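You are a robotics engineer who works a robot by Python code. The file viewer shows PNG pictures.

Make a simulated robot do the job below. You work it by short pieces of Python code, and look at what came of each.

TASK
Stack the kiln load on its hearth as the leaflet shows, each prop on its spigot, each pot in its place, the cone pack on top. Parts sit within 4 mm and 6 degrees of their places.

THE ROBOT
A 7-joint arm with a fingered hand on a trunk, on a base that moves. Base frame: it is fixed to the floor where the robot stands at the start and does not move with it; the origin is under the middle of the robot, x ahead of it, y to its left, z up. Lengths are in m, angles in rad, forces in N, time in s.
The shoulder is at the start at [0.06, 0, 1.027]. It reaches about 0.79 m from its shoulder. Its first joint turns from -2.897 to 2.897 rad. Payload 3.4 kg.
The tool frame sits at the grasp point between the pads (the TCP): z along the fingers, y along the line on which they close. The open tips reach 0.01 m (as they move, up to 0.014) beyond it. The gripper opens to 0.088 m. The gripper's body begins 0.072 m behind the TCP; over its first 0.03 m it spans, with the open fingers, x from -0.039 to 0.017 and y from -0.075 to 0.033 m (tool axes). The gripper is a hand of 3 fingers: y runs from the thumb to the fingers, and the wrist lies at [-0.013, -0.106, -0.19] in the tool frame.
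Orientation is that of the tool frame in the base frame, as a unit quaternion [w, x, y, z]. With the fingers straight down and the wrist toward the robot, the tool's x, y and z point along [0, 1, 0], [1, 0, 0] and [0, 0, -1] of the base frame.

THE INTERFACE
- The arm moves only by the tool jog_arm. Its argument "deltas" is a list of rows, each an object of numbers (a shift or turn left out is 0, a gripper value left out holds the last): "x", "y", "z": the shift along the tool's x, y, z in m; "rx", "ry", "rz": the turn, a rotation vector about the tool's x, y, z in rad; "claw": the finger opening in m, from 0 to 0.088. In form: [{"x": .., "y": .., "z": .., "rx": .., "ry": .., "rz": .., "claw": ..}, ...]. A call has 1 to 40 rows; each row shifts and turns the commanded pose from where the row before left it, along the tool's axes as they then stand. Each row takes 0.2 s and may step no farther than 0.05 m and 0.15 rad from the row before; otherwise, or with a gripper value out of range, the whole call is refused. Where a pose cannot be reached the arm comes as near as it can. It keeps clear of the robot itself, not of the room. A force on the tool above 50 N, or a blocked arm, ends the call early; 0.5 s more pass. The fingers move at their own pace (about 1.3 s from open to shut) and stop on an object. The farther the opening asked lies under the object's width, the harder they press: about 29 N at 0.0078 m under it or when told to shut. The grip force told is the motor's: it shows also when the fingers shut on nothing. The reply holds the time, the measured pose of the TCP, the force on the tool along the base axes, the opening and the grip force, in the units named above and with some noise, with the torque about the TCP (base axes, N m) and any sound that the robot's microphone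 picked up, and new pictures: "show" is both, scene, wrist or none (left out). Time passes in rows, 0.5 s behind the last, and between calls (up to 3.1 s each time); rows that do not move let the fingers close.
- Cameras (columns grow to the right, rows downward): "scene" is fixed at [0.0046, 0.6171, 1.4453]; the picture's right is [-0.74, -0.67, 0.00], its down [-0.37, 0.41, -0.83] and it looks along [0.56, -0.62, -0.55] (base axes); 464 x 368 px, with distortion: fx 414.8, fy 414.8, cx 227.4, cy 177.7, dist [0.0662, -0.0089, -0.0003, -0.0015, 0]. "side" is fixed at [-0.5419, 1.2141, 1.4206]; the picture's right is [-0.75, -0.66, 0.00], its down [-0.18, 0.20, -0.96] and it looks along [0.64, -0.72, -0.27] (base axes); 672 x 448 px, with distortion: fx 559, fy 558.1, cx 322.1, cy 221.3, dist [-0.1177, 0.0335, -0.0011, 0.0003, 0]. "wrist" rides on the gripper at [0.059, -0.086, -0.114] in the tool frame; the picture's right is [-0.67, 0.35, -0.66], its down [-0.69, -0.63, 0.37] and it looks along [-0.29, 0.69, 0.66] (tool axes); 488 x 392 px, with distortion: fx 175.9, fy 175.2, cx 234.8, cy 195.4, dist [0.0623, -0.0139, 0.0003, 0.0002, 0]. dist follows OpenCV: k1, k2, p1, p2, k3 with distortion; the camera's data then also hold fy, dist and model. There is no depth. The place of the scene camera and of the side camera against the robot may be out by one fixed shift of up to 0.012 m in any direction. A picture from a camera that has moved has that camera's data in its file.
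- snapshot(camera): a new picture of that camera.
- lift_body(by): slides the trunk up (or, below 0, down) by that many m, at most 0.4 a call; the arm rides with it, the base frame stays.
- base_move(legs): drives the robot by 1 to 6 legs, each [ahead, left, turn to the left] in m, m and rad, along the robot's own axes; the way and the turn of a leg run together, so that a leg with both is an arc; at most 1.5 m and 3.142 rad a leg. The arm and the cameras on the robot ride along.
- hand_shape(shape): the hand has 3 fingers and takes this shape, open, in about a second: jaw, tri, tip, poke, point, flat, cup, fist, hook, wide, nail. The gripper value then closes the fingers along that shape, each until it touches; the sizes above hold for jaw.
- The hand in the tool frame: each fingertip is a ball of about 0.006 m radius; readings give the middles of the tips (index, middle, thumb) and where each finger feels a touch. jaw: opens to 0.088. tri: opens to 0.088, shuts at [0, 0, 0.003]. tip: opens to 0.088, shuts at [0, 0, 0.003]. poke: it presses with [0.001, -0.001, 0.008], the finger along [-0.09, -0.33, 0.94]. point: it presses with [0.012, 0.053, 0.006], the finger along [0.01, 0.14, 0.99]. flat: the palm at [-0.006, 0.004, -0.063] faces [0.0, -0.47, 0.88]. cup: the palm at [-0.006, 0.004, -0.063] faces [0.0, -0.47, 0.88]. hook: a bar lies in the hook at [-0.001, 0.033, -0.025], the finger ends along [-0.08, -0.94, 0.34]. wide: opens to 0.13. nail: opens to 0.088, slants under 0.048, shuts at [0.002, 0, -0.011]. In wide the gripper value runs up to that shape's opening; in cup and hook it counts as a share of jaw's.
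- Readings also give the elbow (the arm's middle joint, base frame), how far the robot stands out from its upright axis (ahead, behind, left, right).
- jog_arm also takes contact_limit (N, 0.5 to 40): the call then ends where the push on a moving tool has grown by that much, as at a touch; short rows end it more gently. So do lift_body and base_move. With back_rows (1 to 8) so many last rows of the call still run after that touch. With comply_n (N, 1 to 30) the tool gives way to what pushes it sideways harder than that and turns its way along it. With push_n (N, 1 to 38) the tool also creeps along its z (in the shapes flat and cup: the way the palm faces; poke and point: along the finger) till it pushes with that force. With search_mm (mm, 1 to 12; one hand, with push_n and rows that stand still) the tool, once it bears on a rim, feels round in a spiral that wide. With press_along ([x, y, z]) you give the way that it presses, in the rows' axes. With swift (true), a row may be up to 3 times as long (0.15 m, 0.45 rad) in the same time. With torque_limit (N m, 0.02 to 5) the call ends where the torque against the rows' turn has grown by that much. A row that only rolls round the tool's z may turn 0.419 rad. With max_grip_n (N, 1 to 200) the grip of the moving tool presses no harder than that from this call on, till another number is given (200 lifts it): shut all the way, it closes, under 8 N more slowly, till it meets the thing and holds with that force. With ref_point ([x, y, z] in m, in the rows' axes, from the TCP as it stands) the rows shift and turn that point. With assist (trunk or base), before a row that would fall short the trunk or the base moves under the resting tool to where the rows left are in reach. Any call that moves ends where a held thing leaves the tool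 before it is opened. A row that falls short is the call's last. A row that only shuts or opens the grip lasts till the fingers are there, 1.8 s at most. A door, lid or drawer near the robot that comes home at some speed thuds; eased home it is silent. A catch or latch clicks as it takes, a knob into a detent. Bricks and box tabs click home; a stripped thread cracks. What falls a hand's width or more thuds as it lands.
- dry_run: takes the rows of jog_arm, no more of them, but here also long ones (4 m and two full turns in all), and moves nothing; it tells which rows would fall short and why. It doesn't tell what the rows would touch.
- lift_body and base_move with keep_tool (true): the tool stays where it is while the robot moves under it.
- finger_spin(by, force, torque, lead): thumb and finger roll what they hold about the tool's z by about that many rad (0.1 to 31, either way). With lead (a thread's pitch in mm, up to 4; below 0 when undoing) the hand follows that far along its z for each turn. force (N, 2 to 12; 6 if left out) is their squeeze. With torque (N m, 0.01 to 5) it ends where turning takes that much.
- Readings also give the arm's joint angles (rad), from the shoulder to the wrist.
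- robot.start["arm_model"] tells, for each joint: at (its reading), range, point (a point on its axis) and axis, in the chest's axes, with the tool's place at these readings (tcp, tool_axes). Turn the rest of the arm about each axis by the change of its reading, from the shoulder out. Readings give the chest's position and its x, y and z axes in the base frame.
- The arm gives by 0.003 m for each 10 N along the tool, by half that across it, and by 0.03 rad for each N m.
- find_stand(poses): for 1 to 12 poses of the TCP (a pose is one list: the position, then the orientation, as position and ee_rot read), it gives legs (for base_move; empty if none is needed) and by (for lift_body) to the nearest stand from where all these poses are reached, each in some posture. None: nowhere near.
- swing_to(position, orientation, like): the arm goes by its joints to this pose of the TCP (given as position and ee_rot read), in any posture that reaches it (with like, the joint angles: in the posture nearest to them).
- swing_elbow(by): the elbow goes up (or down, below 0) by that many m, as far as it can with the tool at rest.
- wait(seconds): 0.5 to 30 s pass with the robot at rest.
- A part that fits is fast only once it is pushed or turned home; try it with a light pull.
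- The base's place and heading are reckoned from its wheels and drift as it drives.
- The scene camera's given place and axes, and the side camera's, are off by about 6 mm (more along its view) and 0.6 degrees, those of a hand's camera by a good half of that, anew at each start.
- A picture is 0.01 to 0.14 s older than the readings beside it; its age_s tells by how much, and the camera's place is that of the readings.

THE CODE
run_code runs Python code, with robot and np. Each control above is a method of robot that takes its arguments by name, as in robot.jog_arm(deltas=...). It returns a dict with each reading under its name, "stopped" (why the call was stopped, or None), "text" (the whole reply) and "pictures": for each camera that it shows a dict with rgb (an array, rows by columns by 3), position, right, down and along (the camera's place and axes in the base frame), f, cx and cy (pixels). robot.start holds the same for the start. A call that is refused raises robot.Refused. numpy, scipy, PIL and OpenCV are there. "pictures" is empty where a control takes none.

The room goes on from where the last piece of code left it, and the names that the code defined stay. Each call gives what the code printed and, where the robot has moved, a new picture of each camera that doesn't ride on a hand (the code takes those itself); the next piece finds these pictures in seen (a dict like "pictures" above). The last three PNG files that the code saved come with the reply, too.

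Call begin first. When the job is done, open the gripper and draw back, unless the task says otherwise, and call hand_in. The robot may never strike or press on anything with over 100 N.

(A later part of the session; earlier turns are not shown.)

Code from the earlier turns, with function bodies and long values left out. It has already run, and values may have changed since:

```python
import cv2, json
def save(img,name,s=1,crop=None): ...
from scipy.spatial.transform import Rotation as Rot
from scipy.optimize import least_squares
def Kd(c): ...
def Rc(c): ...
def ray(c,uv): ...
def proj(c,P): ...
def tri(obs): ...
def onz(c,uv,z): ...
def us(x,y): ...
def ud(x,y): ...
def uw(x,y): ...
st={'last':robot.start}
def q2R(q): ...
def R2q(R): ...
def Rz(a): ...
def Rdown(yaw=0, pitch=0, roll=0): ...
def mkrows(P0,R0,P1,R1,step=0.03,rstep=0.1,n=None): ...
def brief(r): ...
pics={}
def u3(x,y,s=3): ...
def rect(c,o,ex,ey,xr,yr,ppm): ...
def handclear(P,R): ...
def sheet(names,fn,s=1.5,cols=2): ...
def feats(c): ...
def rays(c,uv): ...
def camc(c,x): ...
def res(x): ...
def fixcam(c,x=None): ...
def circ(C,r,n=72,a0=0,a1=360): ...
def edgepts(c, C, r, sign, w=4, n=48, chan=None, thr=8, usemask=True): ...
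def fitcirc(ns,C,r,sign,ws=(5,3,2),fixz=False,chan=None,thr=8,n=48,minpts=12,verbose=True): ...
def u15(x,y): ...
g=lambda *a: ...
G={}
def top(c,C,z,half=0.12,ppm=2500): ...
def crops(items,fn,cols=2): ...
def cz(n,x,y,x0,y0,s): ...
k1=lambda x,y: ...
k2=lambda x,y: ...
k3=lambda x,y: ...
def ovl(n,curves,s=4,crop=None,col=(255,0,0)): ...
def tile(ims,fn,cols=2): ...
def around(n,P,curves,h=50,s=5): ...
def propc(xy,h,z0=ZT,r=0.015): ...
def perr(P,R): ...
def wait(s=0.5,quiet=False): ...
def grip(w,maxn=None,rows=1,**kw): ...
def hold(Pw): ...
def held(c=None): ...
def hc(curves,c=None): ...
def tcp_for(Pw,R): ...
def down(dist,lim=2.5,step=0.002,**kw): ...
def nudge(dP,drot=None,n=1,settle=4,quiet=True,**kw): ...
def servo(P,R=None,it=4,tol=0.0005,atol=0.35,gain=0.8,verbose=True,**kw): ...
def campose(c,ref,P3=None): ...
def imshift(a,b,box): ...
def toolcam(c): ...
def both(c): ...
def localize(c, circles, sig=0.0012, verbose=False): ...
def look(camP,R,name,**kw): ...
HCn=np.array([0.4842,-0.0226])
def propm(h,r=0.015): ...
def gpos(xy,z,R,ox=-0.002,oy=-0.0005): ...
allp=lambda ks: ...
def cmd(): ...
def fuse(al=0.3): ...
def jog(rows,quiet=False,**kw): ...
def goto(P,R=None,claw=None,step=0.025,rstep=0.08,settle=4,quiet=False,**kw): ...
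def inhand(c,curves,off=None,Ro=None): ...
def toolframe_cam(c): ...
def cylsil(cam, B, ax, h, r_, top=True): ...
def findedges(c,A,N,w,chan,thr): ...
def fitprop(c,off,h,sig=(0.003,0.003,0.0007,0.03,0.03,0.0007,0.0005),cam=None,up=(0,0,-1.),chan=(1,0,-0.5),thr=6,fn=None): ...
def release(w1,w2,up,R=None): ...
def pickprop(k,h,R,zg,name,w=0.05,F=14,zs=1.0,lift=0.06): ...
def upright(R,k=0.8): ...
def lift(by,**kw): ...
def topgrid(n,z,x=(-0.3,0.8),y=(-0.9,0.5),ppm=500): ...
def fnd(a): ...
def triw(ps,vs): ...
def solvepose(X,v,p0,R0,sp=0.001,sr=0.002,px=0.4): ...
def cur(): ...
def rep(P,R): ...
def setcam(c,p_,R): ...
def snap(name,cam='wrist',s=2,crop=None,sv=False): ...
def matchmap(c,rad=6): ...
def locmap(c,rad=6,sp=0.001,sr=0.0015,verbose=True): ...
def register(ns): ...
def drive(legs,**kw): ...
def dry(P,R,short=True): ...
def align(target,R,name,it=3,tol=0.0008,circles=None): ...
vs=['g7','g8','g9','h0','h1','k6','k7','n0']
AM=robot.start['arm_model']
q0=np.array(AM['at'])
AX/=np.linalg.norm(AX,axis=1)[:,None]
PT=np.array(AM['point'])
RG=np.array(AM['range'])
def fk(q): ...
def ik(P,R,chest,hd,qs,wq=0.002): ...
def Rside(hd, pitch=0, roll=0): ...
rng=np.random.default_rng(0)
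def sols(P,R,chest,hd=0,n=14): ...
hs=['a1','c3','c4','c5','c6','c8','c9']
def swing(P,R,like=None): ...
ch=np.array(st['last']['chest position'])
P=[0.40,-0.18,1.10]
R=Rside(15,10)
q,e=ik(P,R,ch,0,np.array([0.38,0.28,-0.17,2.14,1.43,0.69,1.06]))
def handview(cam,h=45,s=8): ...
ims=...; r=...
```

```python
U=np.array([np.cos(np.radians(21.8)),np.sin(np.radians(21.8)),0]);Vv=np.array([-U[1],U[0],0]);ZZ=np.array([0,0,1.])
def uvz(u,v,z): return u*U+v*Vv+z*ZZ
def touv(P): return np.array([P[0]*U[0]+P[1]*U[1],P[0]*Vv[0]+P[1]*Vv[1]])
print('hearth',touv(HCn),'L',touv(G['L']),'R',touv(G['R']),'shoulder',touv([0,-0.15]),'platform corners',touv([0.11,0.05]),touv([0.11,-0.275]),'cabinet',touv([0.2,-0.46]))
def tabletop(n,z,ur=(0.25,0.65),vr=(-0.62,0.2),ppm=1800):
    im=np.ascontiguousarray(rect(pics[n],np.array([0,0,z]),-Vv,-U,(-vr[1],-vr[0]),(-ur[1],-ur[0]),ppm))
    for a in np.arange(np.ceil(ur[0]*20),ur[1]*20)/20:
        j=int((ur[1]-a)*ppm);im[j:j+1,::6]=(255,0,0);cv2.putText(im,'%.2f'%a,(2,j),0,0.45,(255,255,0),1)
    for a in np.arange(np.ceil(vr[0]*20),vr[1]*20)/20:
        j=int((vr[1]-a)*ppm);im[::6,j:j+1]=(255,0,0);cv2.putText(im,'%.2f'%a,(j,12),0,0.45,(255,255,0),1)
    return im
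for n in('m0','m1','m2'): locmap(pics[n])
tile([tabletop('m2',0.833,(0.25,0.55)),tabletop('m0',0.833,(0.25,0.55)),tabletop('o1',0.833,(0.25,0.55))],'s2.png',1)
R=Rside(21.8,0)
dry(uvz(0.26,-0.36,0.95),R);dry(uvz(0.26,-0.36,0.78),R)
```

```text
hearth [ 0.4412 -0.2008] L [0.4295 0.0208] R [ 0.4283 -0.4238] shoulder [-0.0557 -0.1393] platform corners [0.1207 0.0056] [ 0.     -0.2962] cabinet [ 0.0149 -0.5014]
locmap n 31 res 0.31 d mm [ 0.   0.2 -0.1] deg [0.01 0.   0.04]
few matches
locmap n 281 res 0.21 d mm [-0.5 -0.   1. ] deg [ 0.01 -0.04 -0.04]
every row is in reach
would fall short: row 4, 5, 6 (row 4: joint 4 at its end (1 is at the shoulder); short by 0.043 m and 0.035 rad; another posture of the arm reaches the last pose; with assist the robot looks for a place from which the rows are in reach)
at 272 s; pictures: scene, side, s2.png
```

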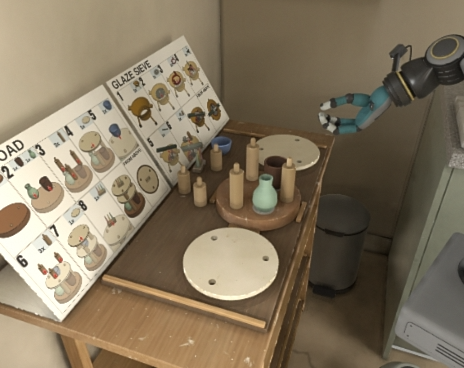

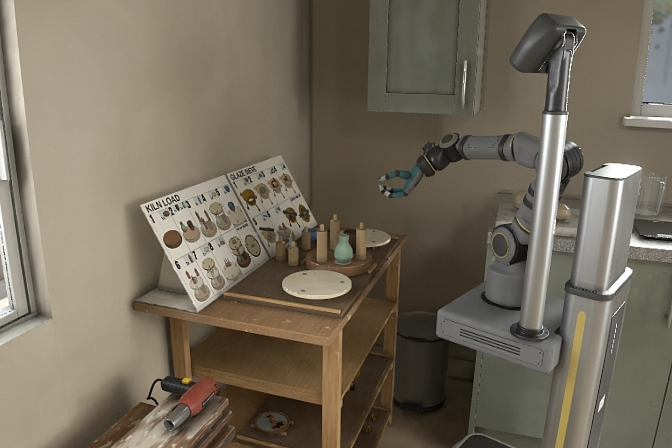

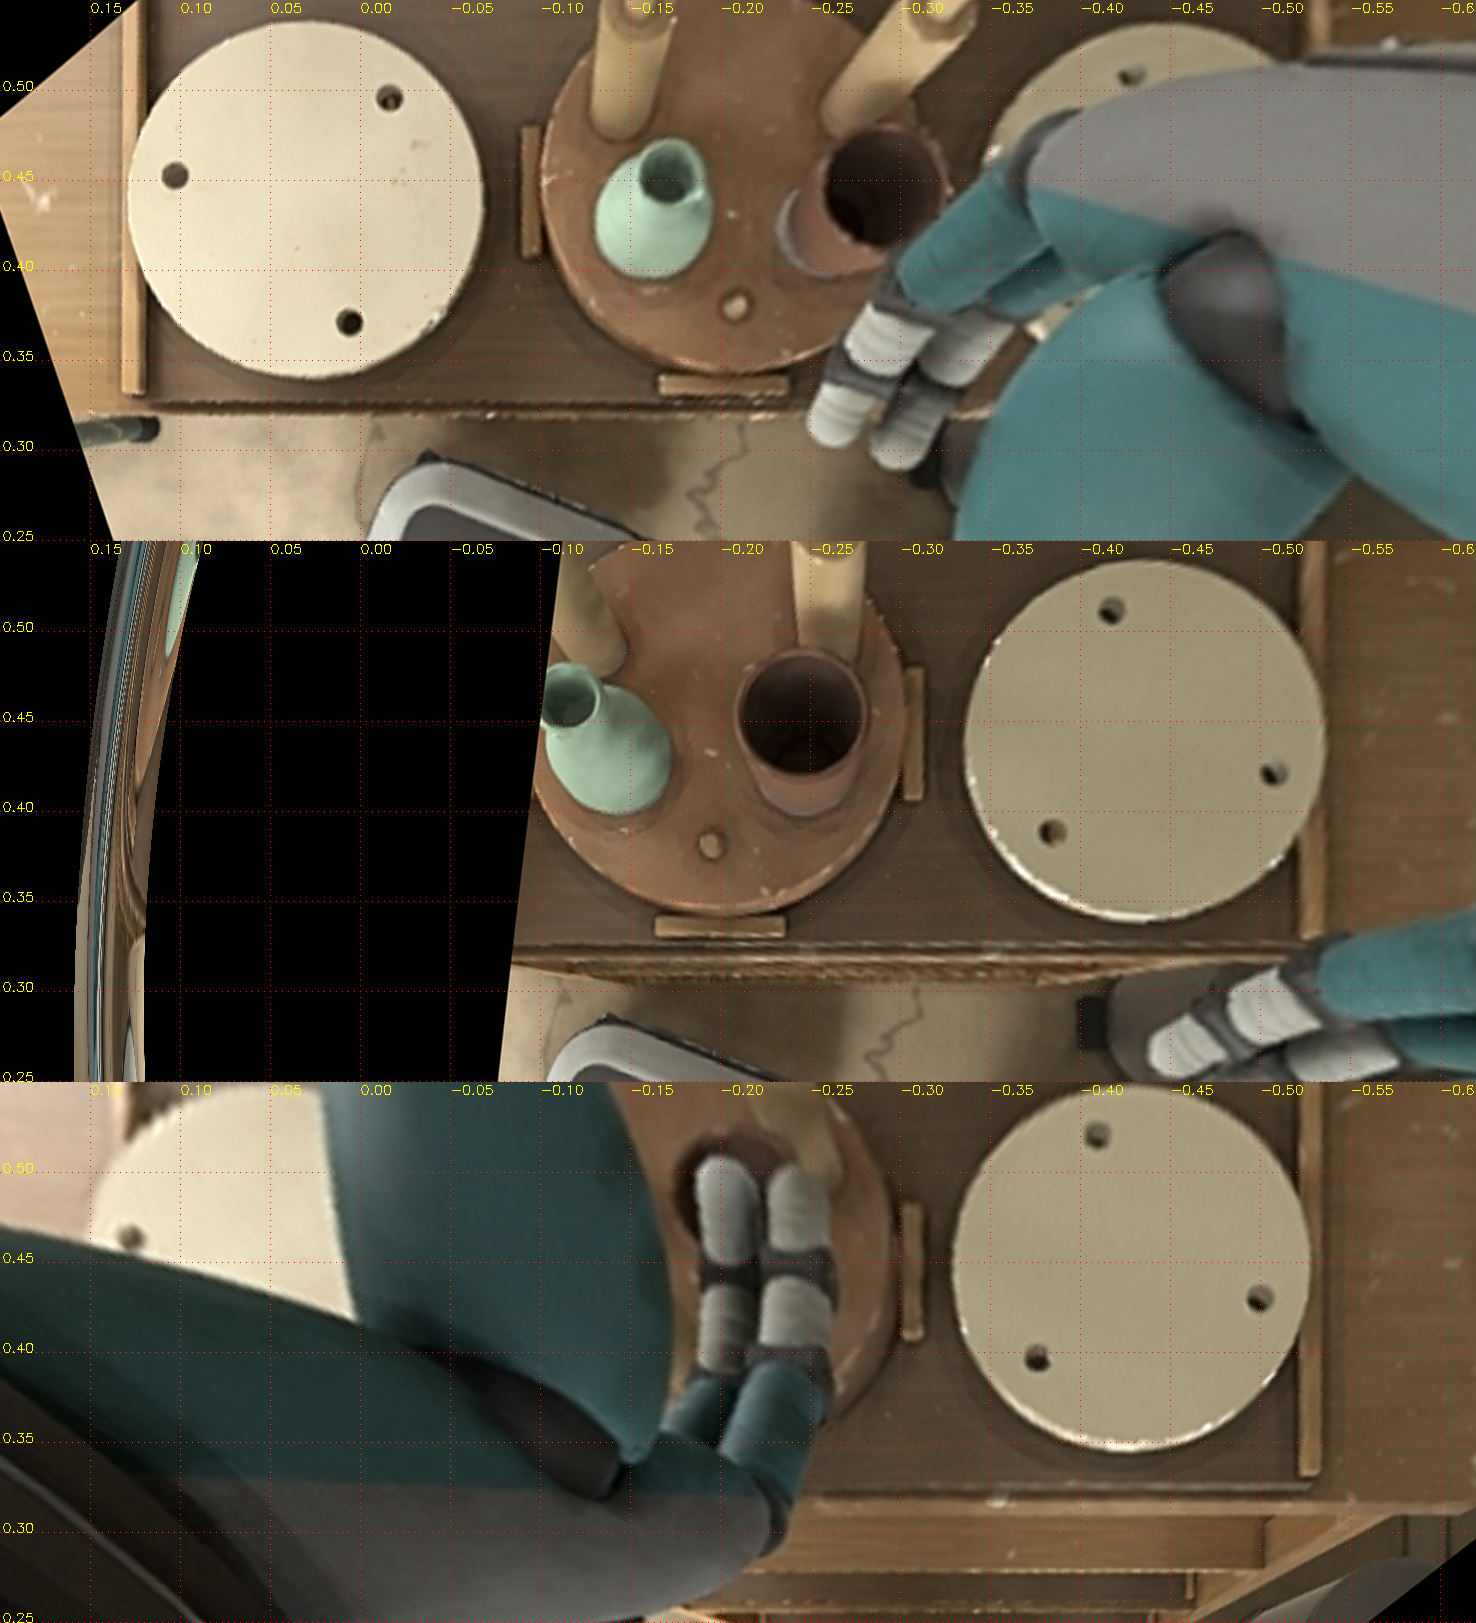

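```python
drive([[-0.08,-0.02,0]],contact_limit=10);wait();st['C']=cur()
snap('o3')
goto(uvz(0.33,-0.33,1.03),Rside(21.8,0));snap('o4')
goto(uvz(0.29,-0.38,0.93),Rside(21.8,0));snap('o5')
register(['o3','o4','o5'])
R=Rside(18,0)
if dry(uvz(0.27,-0.38,0.78),R):
    goto(uvz(0.27,-0.38,0.87),R,quiet=True);goto(uvz(0.27,-0.38,0.78),R,contact_limit=6,step=0.02);snap('o6')
print(st['last']['joint angles'],st['last']['elbow'])
def pano(n,hd=21.8,ha=(-45,60),va=(-18,18),ppd=14):
    c=pics[n];a=np.radians(hd-np.arange(-ha[1],-ha[0],1/ppd));b=np.radians(np.arange(va[1],va[0],-1/ppd))
    D=np.stack(np.broadcast_arrays(np.cos(a)[None],np.sin(a)[None],np.tan(b)[:,None]),-1).reshape(-1,3)
    uv=proj(c,c['position']+D);q=D@Rc(c);uv[np.hypot(q[:,0],q[:,1])>1.9*q[:,2]]=-10;uv=uv.reshape(len(b),len(a),2).astype(np.float32)
    return cv2.remap(c['rgb'],uv[...,0],uv[...,1],cv2.INTER_CUBIC)
if 'o6' in pics: save(pano('o6'),'s1.png');print(pics['o6']['position'])
```

```text
t 274.4 p [ 0.2826 -0.0686  1.0997] F [0.7, 0.6, -1.0] T [0.0, 0.02, -0.02] w 0.0088 g 0.1 
[-0.1442, -0.1714, 0.004]
t 274.9 p [ 0.2825 -0.0687  1.0998] F [0.2, -0.5, 1.1] T [0.05, 0.03, 0.02] w 0.0088 g 0.0 
t 277.4 p [ 0.4316 -0.1801  1.0311] F [0.4, -0.2, 0.2] T [-0.01, 0.0, 0.0] w 0.0088 g 0.1 
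   err mm [-0.2  2.2 -1.1] deg [-0.16  0.2  -0.07]
t 279.3 p [ 0.4121 -0.237   0.9301] F [-0.5, 0.9, 0.4] T [-0.02, 0.01, -0.03] w 0.0088 g 0.0 
   err mm [ 1.  -2.3 -0.1] deg [ 0.09 -0.16 -0.12]
register: shift mm [-2.2 -0.4] deg 0.01 [159, 224, 230] per-picture mm [[0.0, -0.4, -0.5], [0.2, 0.1, -0.8], [-0.2, 0.4, -0.6]]
every row is in reach
t 285.4 p [ 0.3965 -0.2465  0.7795] F [0.3, 0.4, 0.2] T [-0.02, 0.0, 0.02] w 0.0088 g 0.1 
   err mm [0.3 0.1 0.5] deg [ 0.07 -0.05 -0.08]
[0.583, 0.651, 0.182, 2.162, 2.182, 0.62, 0.26] [0.0773, -0.2664, 1.1651]
[ 0.3017 -0.3441  0.8667]
at 285 s; pictures: scene, side, s1.png
```

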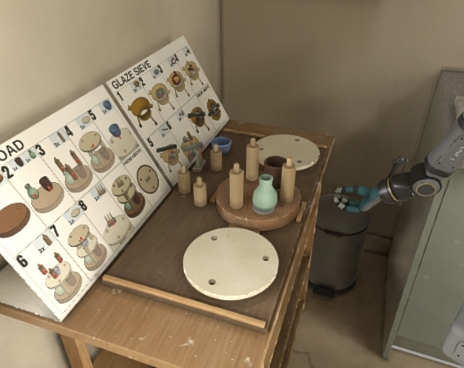

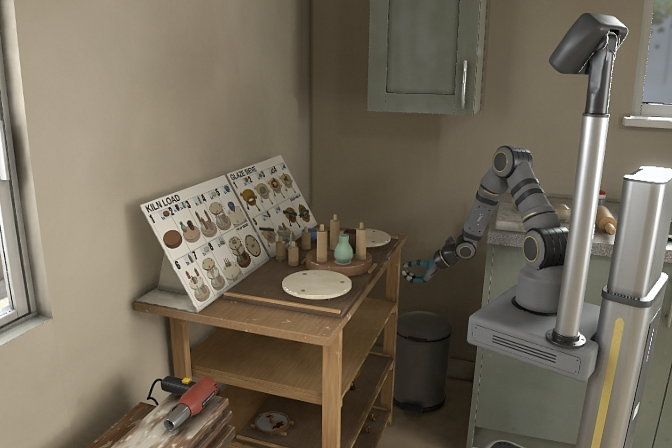

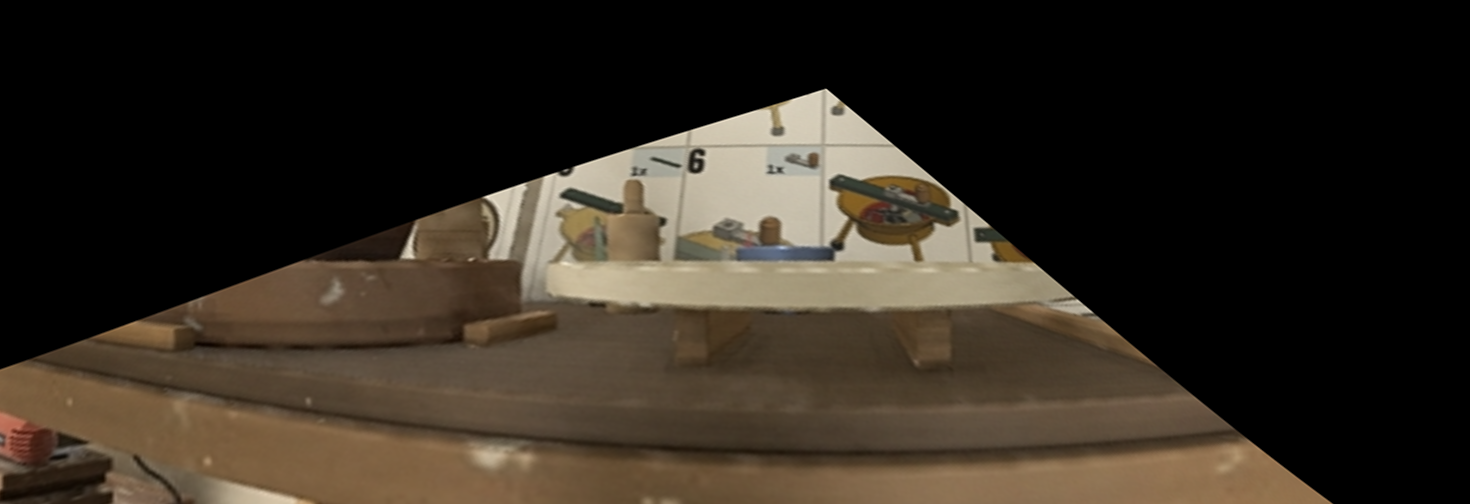

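```python
goto(uvz(0.26,-0.38,0.87),R,quiet=True);goto(uvz(0.28,-0.30,1.02),Rside(21.8,0),quiet=True)
print(st['last']['joint angles'],st['last']['chest position'])
Lcn=np.array([0.3914,0.1789,0]);Hc3=np.r_[HCn,0]
def hv(h): return np.array([np.cos(np.radians(h)),np.sin(np.radians(h)),0])
path=[(uvz(0.27,0.06,0.79),Rside(15,0)),(Lcn-0.10*hv(10.8)+[0,0,0.865],Rside(10.8,33)),(Lcn-0.06*hv(10.8)+[0,0,0.865],Rside(10.8,33)),(Lcn-0.066*hv(10.8)+[0,0,0.885],Rside(10.8,0)),(Lcn-0.066*hv(10.8)+[0,0,0.95],Rside(10.8,-20)),(Lcn-0.066*hv(10.8)+[0,0,1.04],Rside(10.8,-20)),(Hc3-0.066*hv(-9.2)+[0,0,1.04],Rside(-9.2,-20)),(Hc3-0.066*hv(-9.2)+[0,0,0.958],Rside(-9.2,-20)),(Hc3-0.066*hv(-9.2)+[0,0,0.958],Rside(-9.2,0))]
for ch in([-0.144,-0.171,0.98],[-0.144,-0.171,0.90],[-0.18,-0.10,0.92]):
    print(ch);q=np.array([-0.4,0.4,0,2.0,1.5,-0.7,1.6])
    for P,R_ in path:
        q,e=ik(P,R_,np.array(ch),0,q);print('  ',q.round(2),round(e,4),(fk(q)[2][3]+ch).round(2))
```

```text
[0.571, -0.171, 0.332, 2.224, 1.197, 0.564, 1.648] [-0.1416, -0.1709, 0.9789]
[-0.144, -0.171, 0.98]
   [-0.22  1.    0.98  2.18  0.9  -1.32  2.35] 0.0 [ 0.13 -0.09  1.11]
   [ 0.02  0.9   1.26  1.69  1.88 -1.17  1.39] 0.0 [ 0.13 -0.14  1.13]
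   [-0.03  0.98  1.22  1.51  1.86 -1.19  1.27] 0.0 [ 0.14 -0.13  1.12]
   [-0.14  0.74  0.98  1.93  1.23 -1.03  2.02] 0.0 [ 0.1  -0.12  1.16]
   [-0.12  0.75  1.04  2.01  0.88 -1.28  2.2 ] 0.0 [ 0.1  -0.12  1.16]
   [-0.14  0.38  0.98  1.95  1.21 -1.03  2.06] 0.0 [ 0.03 -0.13  1.21]
   [ 0.35  0.38  1.09  1.99  1.18 -1.02  2.06] 0.0 [ 0.03 -0.18  1.22]
   [ 0.34  0.74  1.12  2.05  0.86 -1.27  2.17] 0.0 [ 0.1  -0.21  1.16]
   [ 0.34  0.5   1.07  1.92  1.49 -0.91  1.82] 0.0 [ 0.06 -0.19  1.2 ]
[-0.144, -0.171, 0.9]
   [-0.23  0.56  1.    2.23  1.25 -1.06  2.27] 0.0 [ 0.06 -0.11  1.11]
   [ 0.05  0.8   1.37  1.57  2.02 -1.31  1.26] 0.0 [ 0.11 -0.15  1.08]
   [-0.03  0.87  1.3   1.39  1.99 -1.34  1.16] 0.0 [ 0.12 -0.13  1.06]
   [-0.14  0.47  0.97  1.88  1.56 -0.91  1.8 ] 0.0 [ 0.05 -0.12  1.12]
   [-0.13  0.42  1.01  1.96  1.17 -1.06  2.08] 0.0 [ 0.04 -0.13  1.13]
   [-0.22  0.18  0.86  1.82  1.52 -0.88  1.8 ] 0.0 [-0.02 -0.13  1.15]
   [ 0.17  0.12  0.83  1.86  1.53 -0.81  1.81] 0.0 [-0.03 -0.16  1.16]
   [ 0.31  0.36  1.03  2.    1.18 -1.    2.08] 0.0 [ 0.03 -0.18  1.14]
   [ 0.49  0.39  1.25  1.8   1.74 -0.95  1.54] 0.0 [ 0.03 -0.19  1.14]
[-0.18, -0.1, 0.92]
   [ 0.25  0.76  1.22  2.41  0.94 -1.13  2.23] 0.0 [ 0.07 -0.11  1.1 ]
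   [ 0.35  0.82  1.46  1.73  1.98 -1.23  1.17] 0.0 [ 0.07 -0.13  1.09]
   [ 0.24  0.89  1.37  1.55  1.95 -1.25  1.07] 0.0 [ 0.09 -0.12  1.08]
   [ 0.22  0.47  1.12  2.03  1.39 -0.78  1.84] 0.0 [ 0.02 -0.1   1.15]
   [ 0.4   0.65  1.38  2.13  0.89 -1.12  2.04] 0.0 [ 0.04 -0.13  1.12]
   [ 0.36  0.05  1.18  2.    1.4  -0.63  1.94] 0.0 [-0.08 -0.08  1.18]
   [ 0.55  0.17  1.01  1.91  1.34 -0.65  1.9 ] 0.0 [-0.05 -0.11  1.17]
   [ 0.69  0.6   1.28  2.03  0.91 -1.    2.03] 0.0 [ 0.02 -0.17  1.13]
   [ 0.69  0.46  1.26  1.84  1.65 -0.8   1.48] 0.0 [-0.   -0.15  1.15]
at 289 s; pictures: scene, side
```

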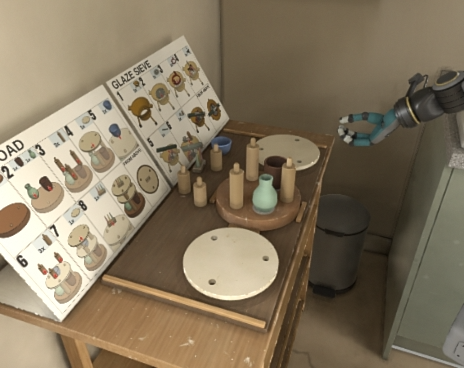

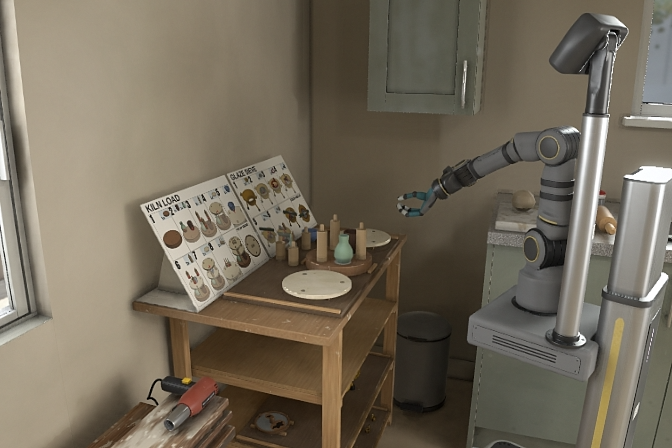

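```python
goto(uvz(0.27,-0.30,1.10),Rside(21.8,0),quiet=True)
lift(-0.04,keep_tool=True)
ch=np.array(st['last']['chest position'])
P=uvz(0.27,0.05,1.08);R=Rside(12,0)
q,e=ik(P,R,ch,0,np.array([-0.2,0.3,0.6,2.0,1.4,-0.9,1.9]),wq=0.0005);print(q,e)
swing(P,R,q);snap('p0');locmap(pics['p0'])
goto(uvz(0.29,0.07,0.94),R);snap('p1');locmap(pics['p1'])
if dry(uvz(0.275,0.07,0.785),R):
    goto(uvz(0.275,0.07,0.87),R,quiet=True);goto(uvz(0.275,0.07,0.785),R,contact_limit=6,step=0.02);c=snap('p2');locmap(c)
    print(st['last']['joint angles'],st['last']['elbow'],c['position'],touv(c['position']))
    save(pano('p2',ha=(-35,35),va=(-18,10),ppd=20),'s1.png')
sheet(['p0','p1'],'s2.png')
```

```text
t 292.5 p [ 0.3662 -0.174   1.1   ] F [-1.0, 0.9, -0.3] T [-0.03, 0.01, 0.0] w 0.0088 g 0.0 
[-1.213  -0.1199 -0.04    1.8494  2.2372 -0.9949  1.3151] 1.4559349984201061e-06
t 295.7 p [0.2354 0.1526 1.0803] F [-0.7, 0.1, 0.7] T [0.0, 0.0, 0.02] w 0.0088 g 0.1 
[-1.072, -0.103, 0.077, 1.836, 2.255, -0.967, 1.295] [-0.0785, -0.16, 1.2032]
locmap n 225 res 0.32 d mm [-0.5 -0.1  0.3] deg [-0.06 -0.02 -0.03]
t 298.2 p [0.2441 0.1789 0.9404] F [-0.4, 0.3, -0.5] T [0.03, -0.03, 0.02] w 0.0088 g 0.0 
   err mm [ 2.2 -0.8 -0.4] deg [ 0.1  -0.39  0.38]
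locmap n 158 res 0.4 d mm [-0.6  0.1 -1.1] deg [-0.08  0.07  0.01]
every row is in reach
t 304.0 p [0.2308 0.1718 0.7862] F [0.7, 0.3, 1.0] T [0.03, -0.01, 0.02] w 0.0088 g 0.0 
   err mm [ 1.6  0.7 -1.2] deg [-0.06  0.05  0.27]
locmap n 68 res 0.55 d mm [ 0.  -0.2 -0.7] deg [-0.05  0.03 -0.01]
[-1.213, 0.517, -0.024, 2.126, 1.426, -0.728, 2.513] [-0.0285, -0.0206, 1.1483] [0.1284 0.0855 0.8711] [0.151  0.0317]
at 304 s; pictures: scene, side, s1.png, s2.png
```

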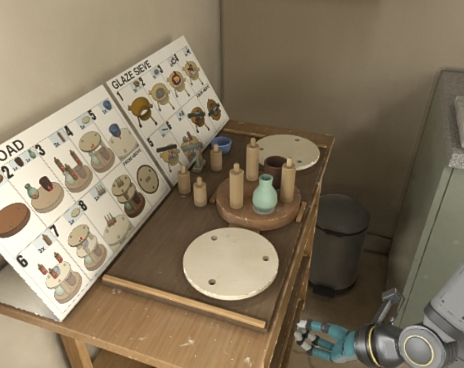

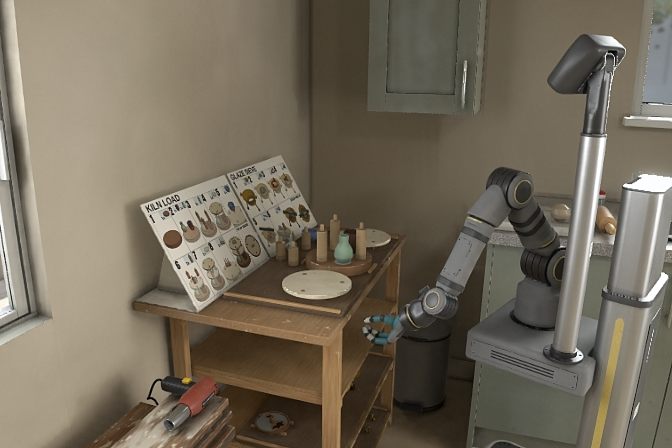

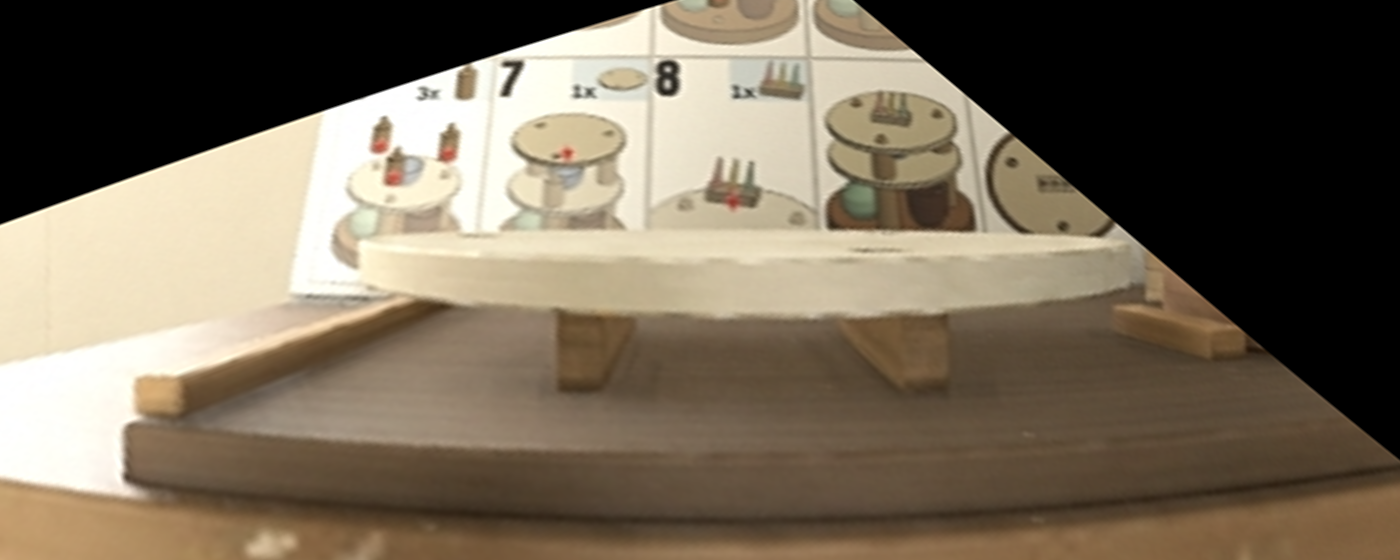

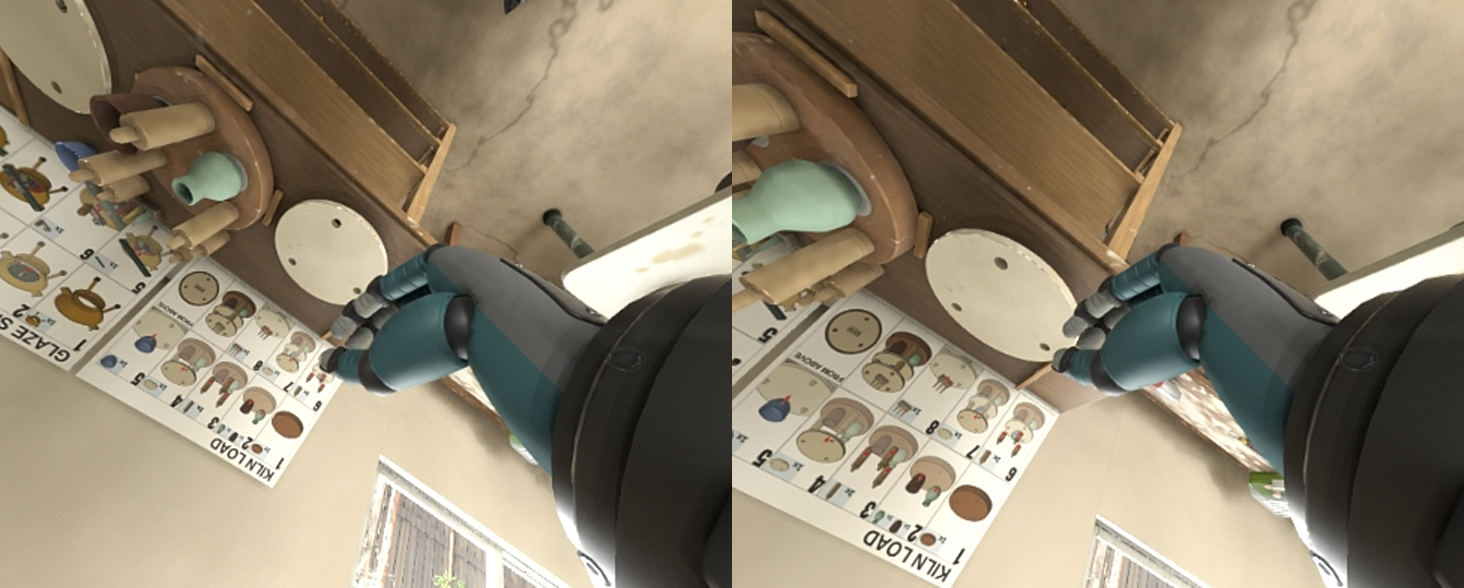

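```python
print('side table leg',g(('p0',552,215),('p1',1290,225)),'corner',g(('p0',563,277),('p1',1318,298)))
goto(uvz(0.27,0.07,0.88),R,quiet=True,claw=0.03)
print(st['last']['fingertips'])
def ftip():
    p_,R_=cur();t=np.array(st['last']['fingertips']);return p_+t@R_.T
FT=np.array([-0.002,0.0205,0.003])
R=Rside(10.8,38)
goto(uvz(0.30,-0.04,0.91)-R@FT,R,quiet=True)
goto(uvz(0.358,-0.08,0.90)-R@FT,R,quiet=True)
goto(uvz(0.358,-0.08,0.855)-R@FT,R,step=0.01,contact_limit=3)
print(ftip(),st['last']['joint angles'])
r=down(0.018,lim=2,step=0.001);r=wait();print(ftip(),r['mean force'],r['fingertips'],r.get('touch'))
c=snap('p3');locmap(c);p_,R_=toolcam(c);print('tips by picture',p_+np.array(r['fingertips'])@R_.T)
tile([handview('scene'),handview('side',30,12)],'k2.png',2)
```

```text
side table leg (array([0.0823, 0.6579, 0.016 ]), [[-0.4, 0.2], [0.4, -0.2]]) corner (array([0.1009, 0.6204, 0.4419]), [[2.0, -1.3], [-2.5, 1.4]])
[[0.0053, 0.0201, 0.0032], [-0.0093, 0.0204, 0.0023], [0.0005, -0.0207, 0.002]]
t 313.0 p [0.3745 0.0642 0.874 ] F [0.2, 0.0, 0.0] T [-0.01, 0.01, -0.01] w 0.03 g 0.0 
   err mm [ 1.6  0.4 -1. ] deg [-0.09 -0.19 -0.  ]
[[0.3622 0.0512 0.8562]
 [0.3586 0.0653 0.8566]
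 [0.3852 0.0604 0.889 ]] [0.009, 0.522, 0.74, 1.552, 2.601, -1.004, 0.686]
t 316.6 p [0.3765 0.065  0.8606] F [-1.0, -0.8, 2.3] T [0.02, 0.03, -0.02] w 0.0301 g 0.1 STOP:stopped in row 16: the force on the tool changed by as much as was asked; the commanded pose now lies on the row's line, as far along as the tool got
t 317.1 p [0.3766 0.065  0.8607] F [1.1, -0.3, 1.3] T [0.02, 0.02, 0.03] w 0.0304 g 0.1 
[[0.3643 0.052  0.8429]
 [0.3605 0.0665 0.8422]
 [0.3873 0.0611 0.8757]] [0.09, 0.04, 1.63] [[0.0053, 0.0201, 0.0032], [-0.0097, 0.0213, 0.0028], [0.0005, -0.0207, 0.002]] [None, [-0.0094, 0.0374, -0.0011], None]
locmap n 11 res 0.38 d mm [ 0.2  0.1 -0.4] deg [-0.01 -0.   -0.  ]
tips by picture [[0.3646 0.0539 0.8427]
 [0.3607 0.0685 0.842 ]
 [0.3875 0.0632 0.8755]]
at 317 s; pictures: scene, side, k2.png
```

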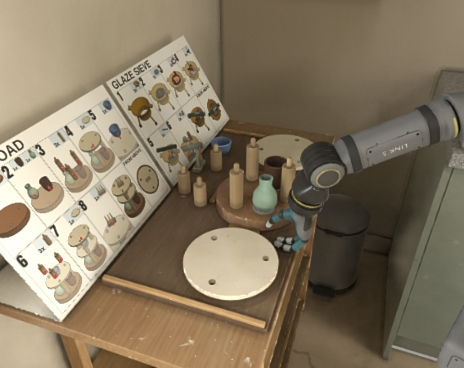

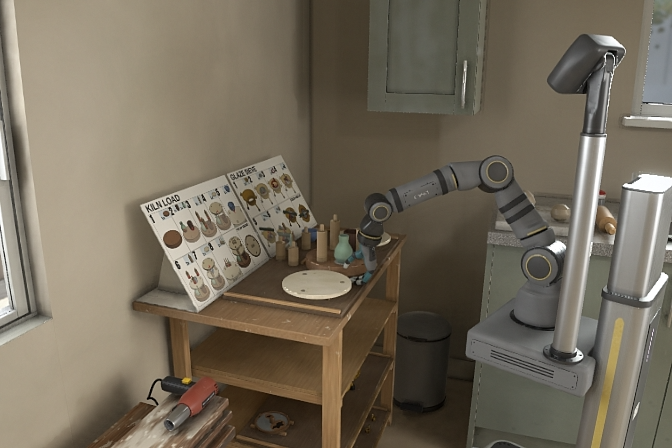

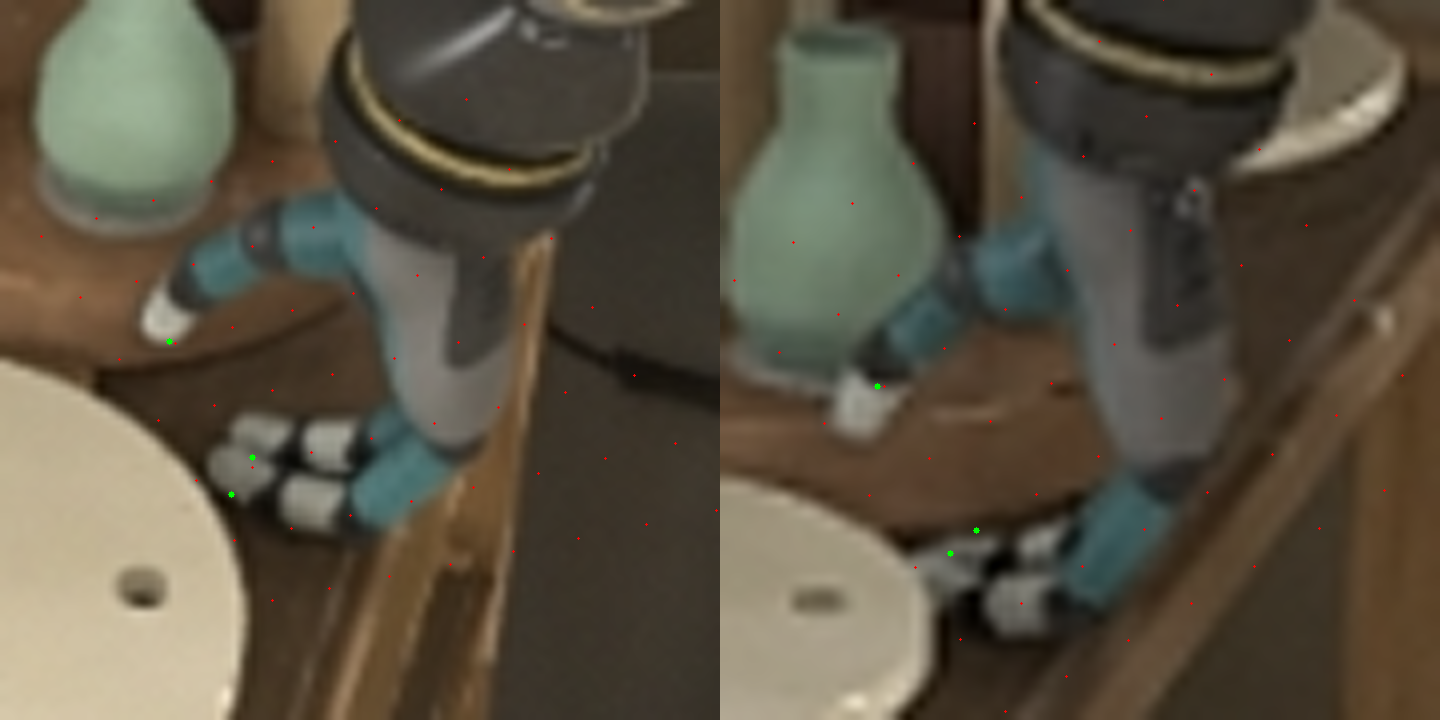

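```python
ls=['a1','c4','c6','c7','c8','c9','d0','d1','d2','f0','m2','p0','p1','k6','n0']
for n in ls:
    if 'R0' not in pics[n]:
        if 'p0' in pics[n]: pics[n]['position']=pics[n]['p0'].copy()
        locmap(pics[n],verbose=False)
for k in('L1','L2','L3'): G[k]=fitcirc(ls,[*G[k][:2],0.8622],0.0068,1,ws=(2,1.5),n=24,minpts=14,fixz=True)
Lcn=np.r_[np.mean([G['L'+i][:2] for i in '123'],0),0];print(Lcn,[np.linalg.norm(G['L'+i][:2]-Lcn[:2]) for i in '123'],[np.degrees(np.arctan2(*(G['L'+i][:2]-Lcn[:2])[::-1])) for i in '123'])
fitcirc(ls,[*Lcn[:2],0.8615],0.092,-1,ws=(2,1.5),n=90,fixz=True)
zt=cmd()[0][2];print('touch z cmd',zt)
FT=np.array([-0.0015,0.0205,0.003]);HD=10.5;R=Rside(HD,38)
def ftpose(cen,rad,z,R,hd,FT=FT): return cen*[1,1,0]-rad*hv(hd)+[0,0,z]-R@FT
nudge([0,0,0.006],n=2)
goto(uvz(0.30,-0.075,0.852)-R@FT,R,step=0.012,contact_limit=3,quiet=True)
goto(ftpose(Lcn,0.125,0.852,R,HD),R,step=0.02,quiet=True)
goto(ftpose(Lcn,0.108,0.8443,R,HD),R,step=0.008,contact_limit=2)
c=snap('p4');locmap(c);print('tips',ftip(),'pic z',toolcam(c)[0][2],'cmd z',cmd()[0][2])
def shelfm(rim=0.092):
    return [circ([0,0,0.01],rim,120),circ([0,0,0],rim,120)]+[circ([0.068*np.cos(a),0.068*np.sin(a),0.01],0.007,16) for a in np.radians([0,120,240])]
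def placed(curves,P,Rm): return [np.array(P)+cu@Rm.T for cu in curves]
tile([ovl(c,placed(shelfm(),[*Lcn[:2],0.8522],Rz(-18.2)),2),],'s1.png',1);tile([handview('scene'),handview('side',30,12)],'k2.png',2)
```

```text
[0.4559 0.1579 0.8622 0.0069] med res mm 0.22 [('a1', 23), ('c4', 24), ('c6', 24), ('c7', 24), ('c8', 24), ('c9', 24), ('d0', 14), ('d2', 24), ('f0', 24), ('m2', 24), ('p0', 24), ('p1', 24), ('k6', 24), ('n0', 24)]
[0.3402 0.1338 0.8622 0.0069] med res mm 0.30 [('c6', 24), ('c7', 24), ('c8', 23), ('m2', 24), ('p0', 24), ('p1', 24)]
[0.3774 0.2459 0.8622 0.0069] med res mm 0.30 [('c7', 24), ('c9', 24), ('d0', 24), ('d1', 19), ('m2', 24), ('p1', 24)]
[0.3912 0.1792 0.    ] [np.float64(0.06812102431786873), np.float64(0.06825575245020825), np.float64(0.06809121169159478)] [np.float64(-18.19728000871514), np.float64(-138.29163990901708), np.float64(101.65731392367803)]
[0.3913 0.1793 0.8615 0.0919] med res mm 0.28 [('a1', 27), ('c4', 35), ('c6', 37), ('c7', 72), ('c8', 52), ('c9', 56), ('d0', 41), ('d1', 21), ('d2', 35), ('f0', 47), ('m2', 90), ('p0', 56), ('p1', 68), ('k6', 53), ('n0', 34)]
touch z cmd 0.8606000000000003
t 325.7 p [0.3001 0.1647 0.8609] F [-0.5, -0.4, 0.1] T [-0.01, -0.03, 0.03] w 0.0307 g 0.1 
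   err mm [-1.7  0.9  1.4] deg [0.07 0.08 0.24]
locmap n 7 res 0.44 d mm [0.3 0.9 0.2] deg [ 0.01 -0.01  0.02]
tips [[0.2883 0.152  0.8431]
 [0.2846 0.1666 0.8424]
 [0.3112 0.1611 0.876 ]] pic z 0.8610419278347381 cmd z 0.8618107831686947
at 326 s; pictures: scene, side, s1.png, k2.png
```

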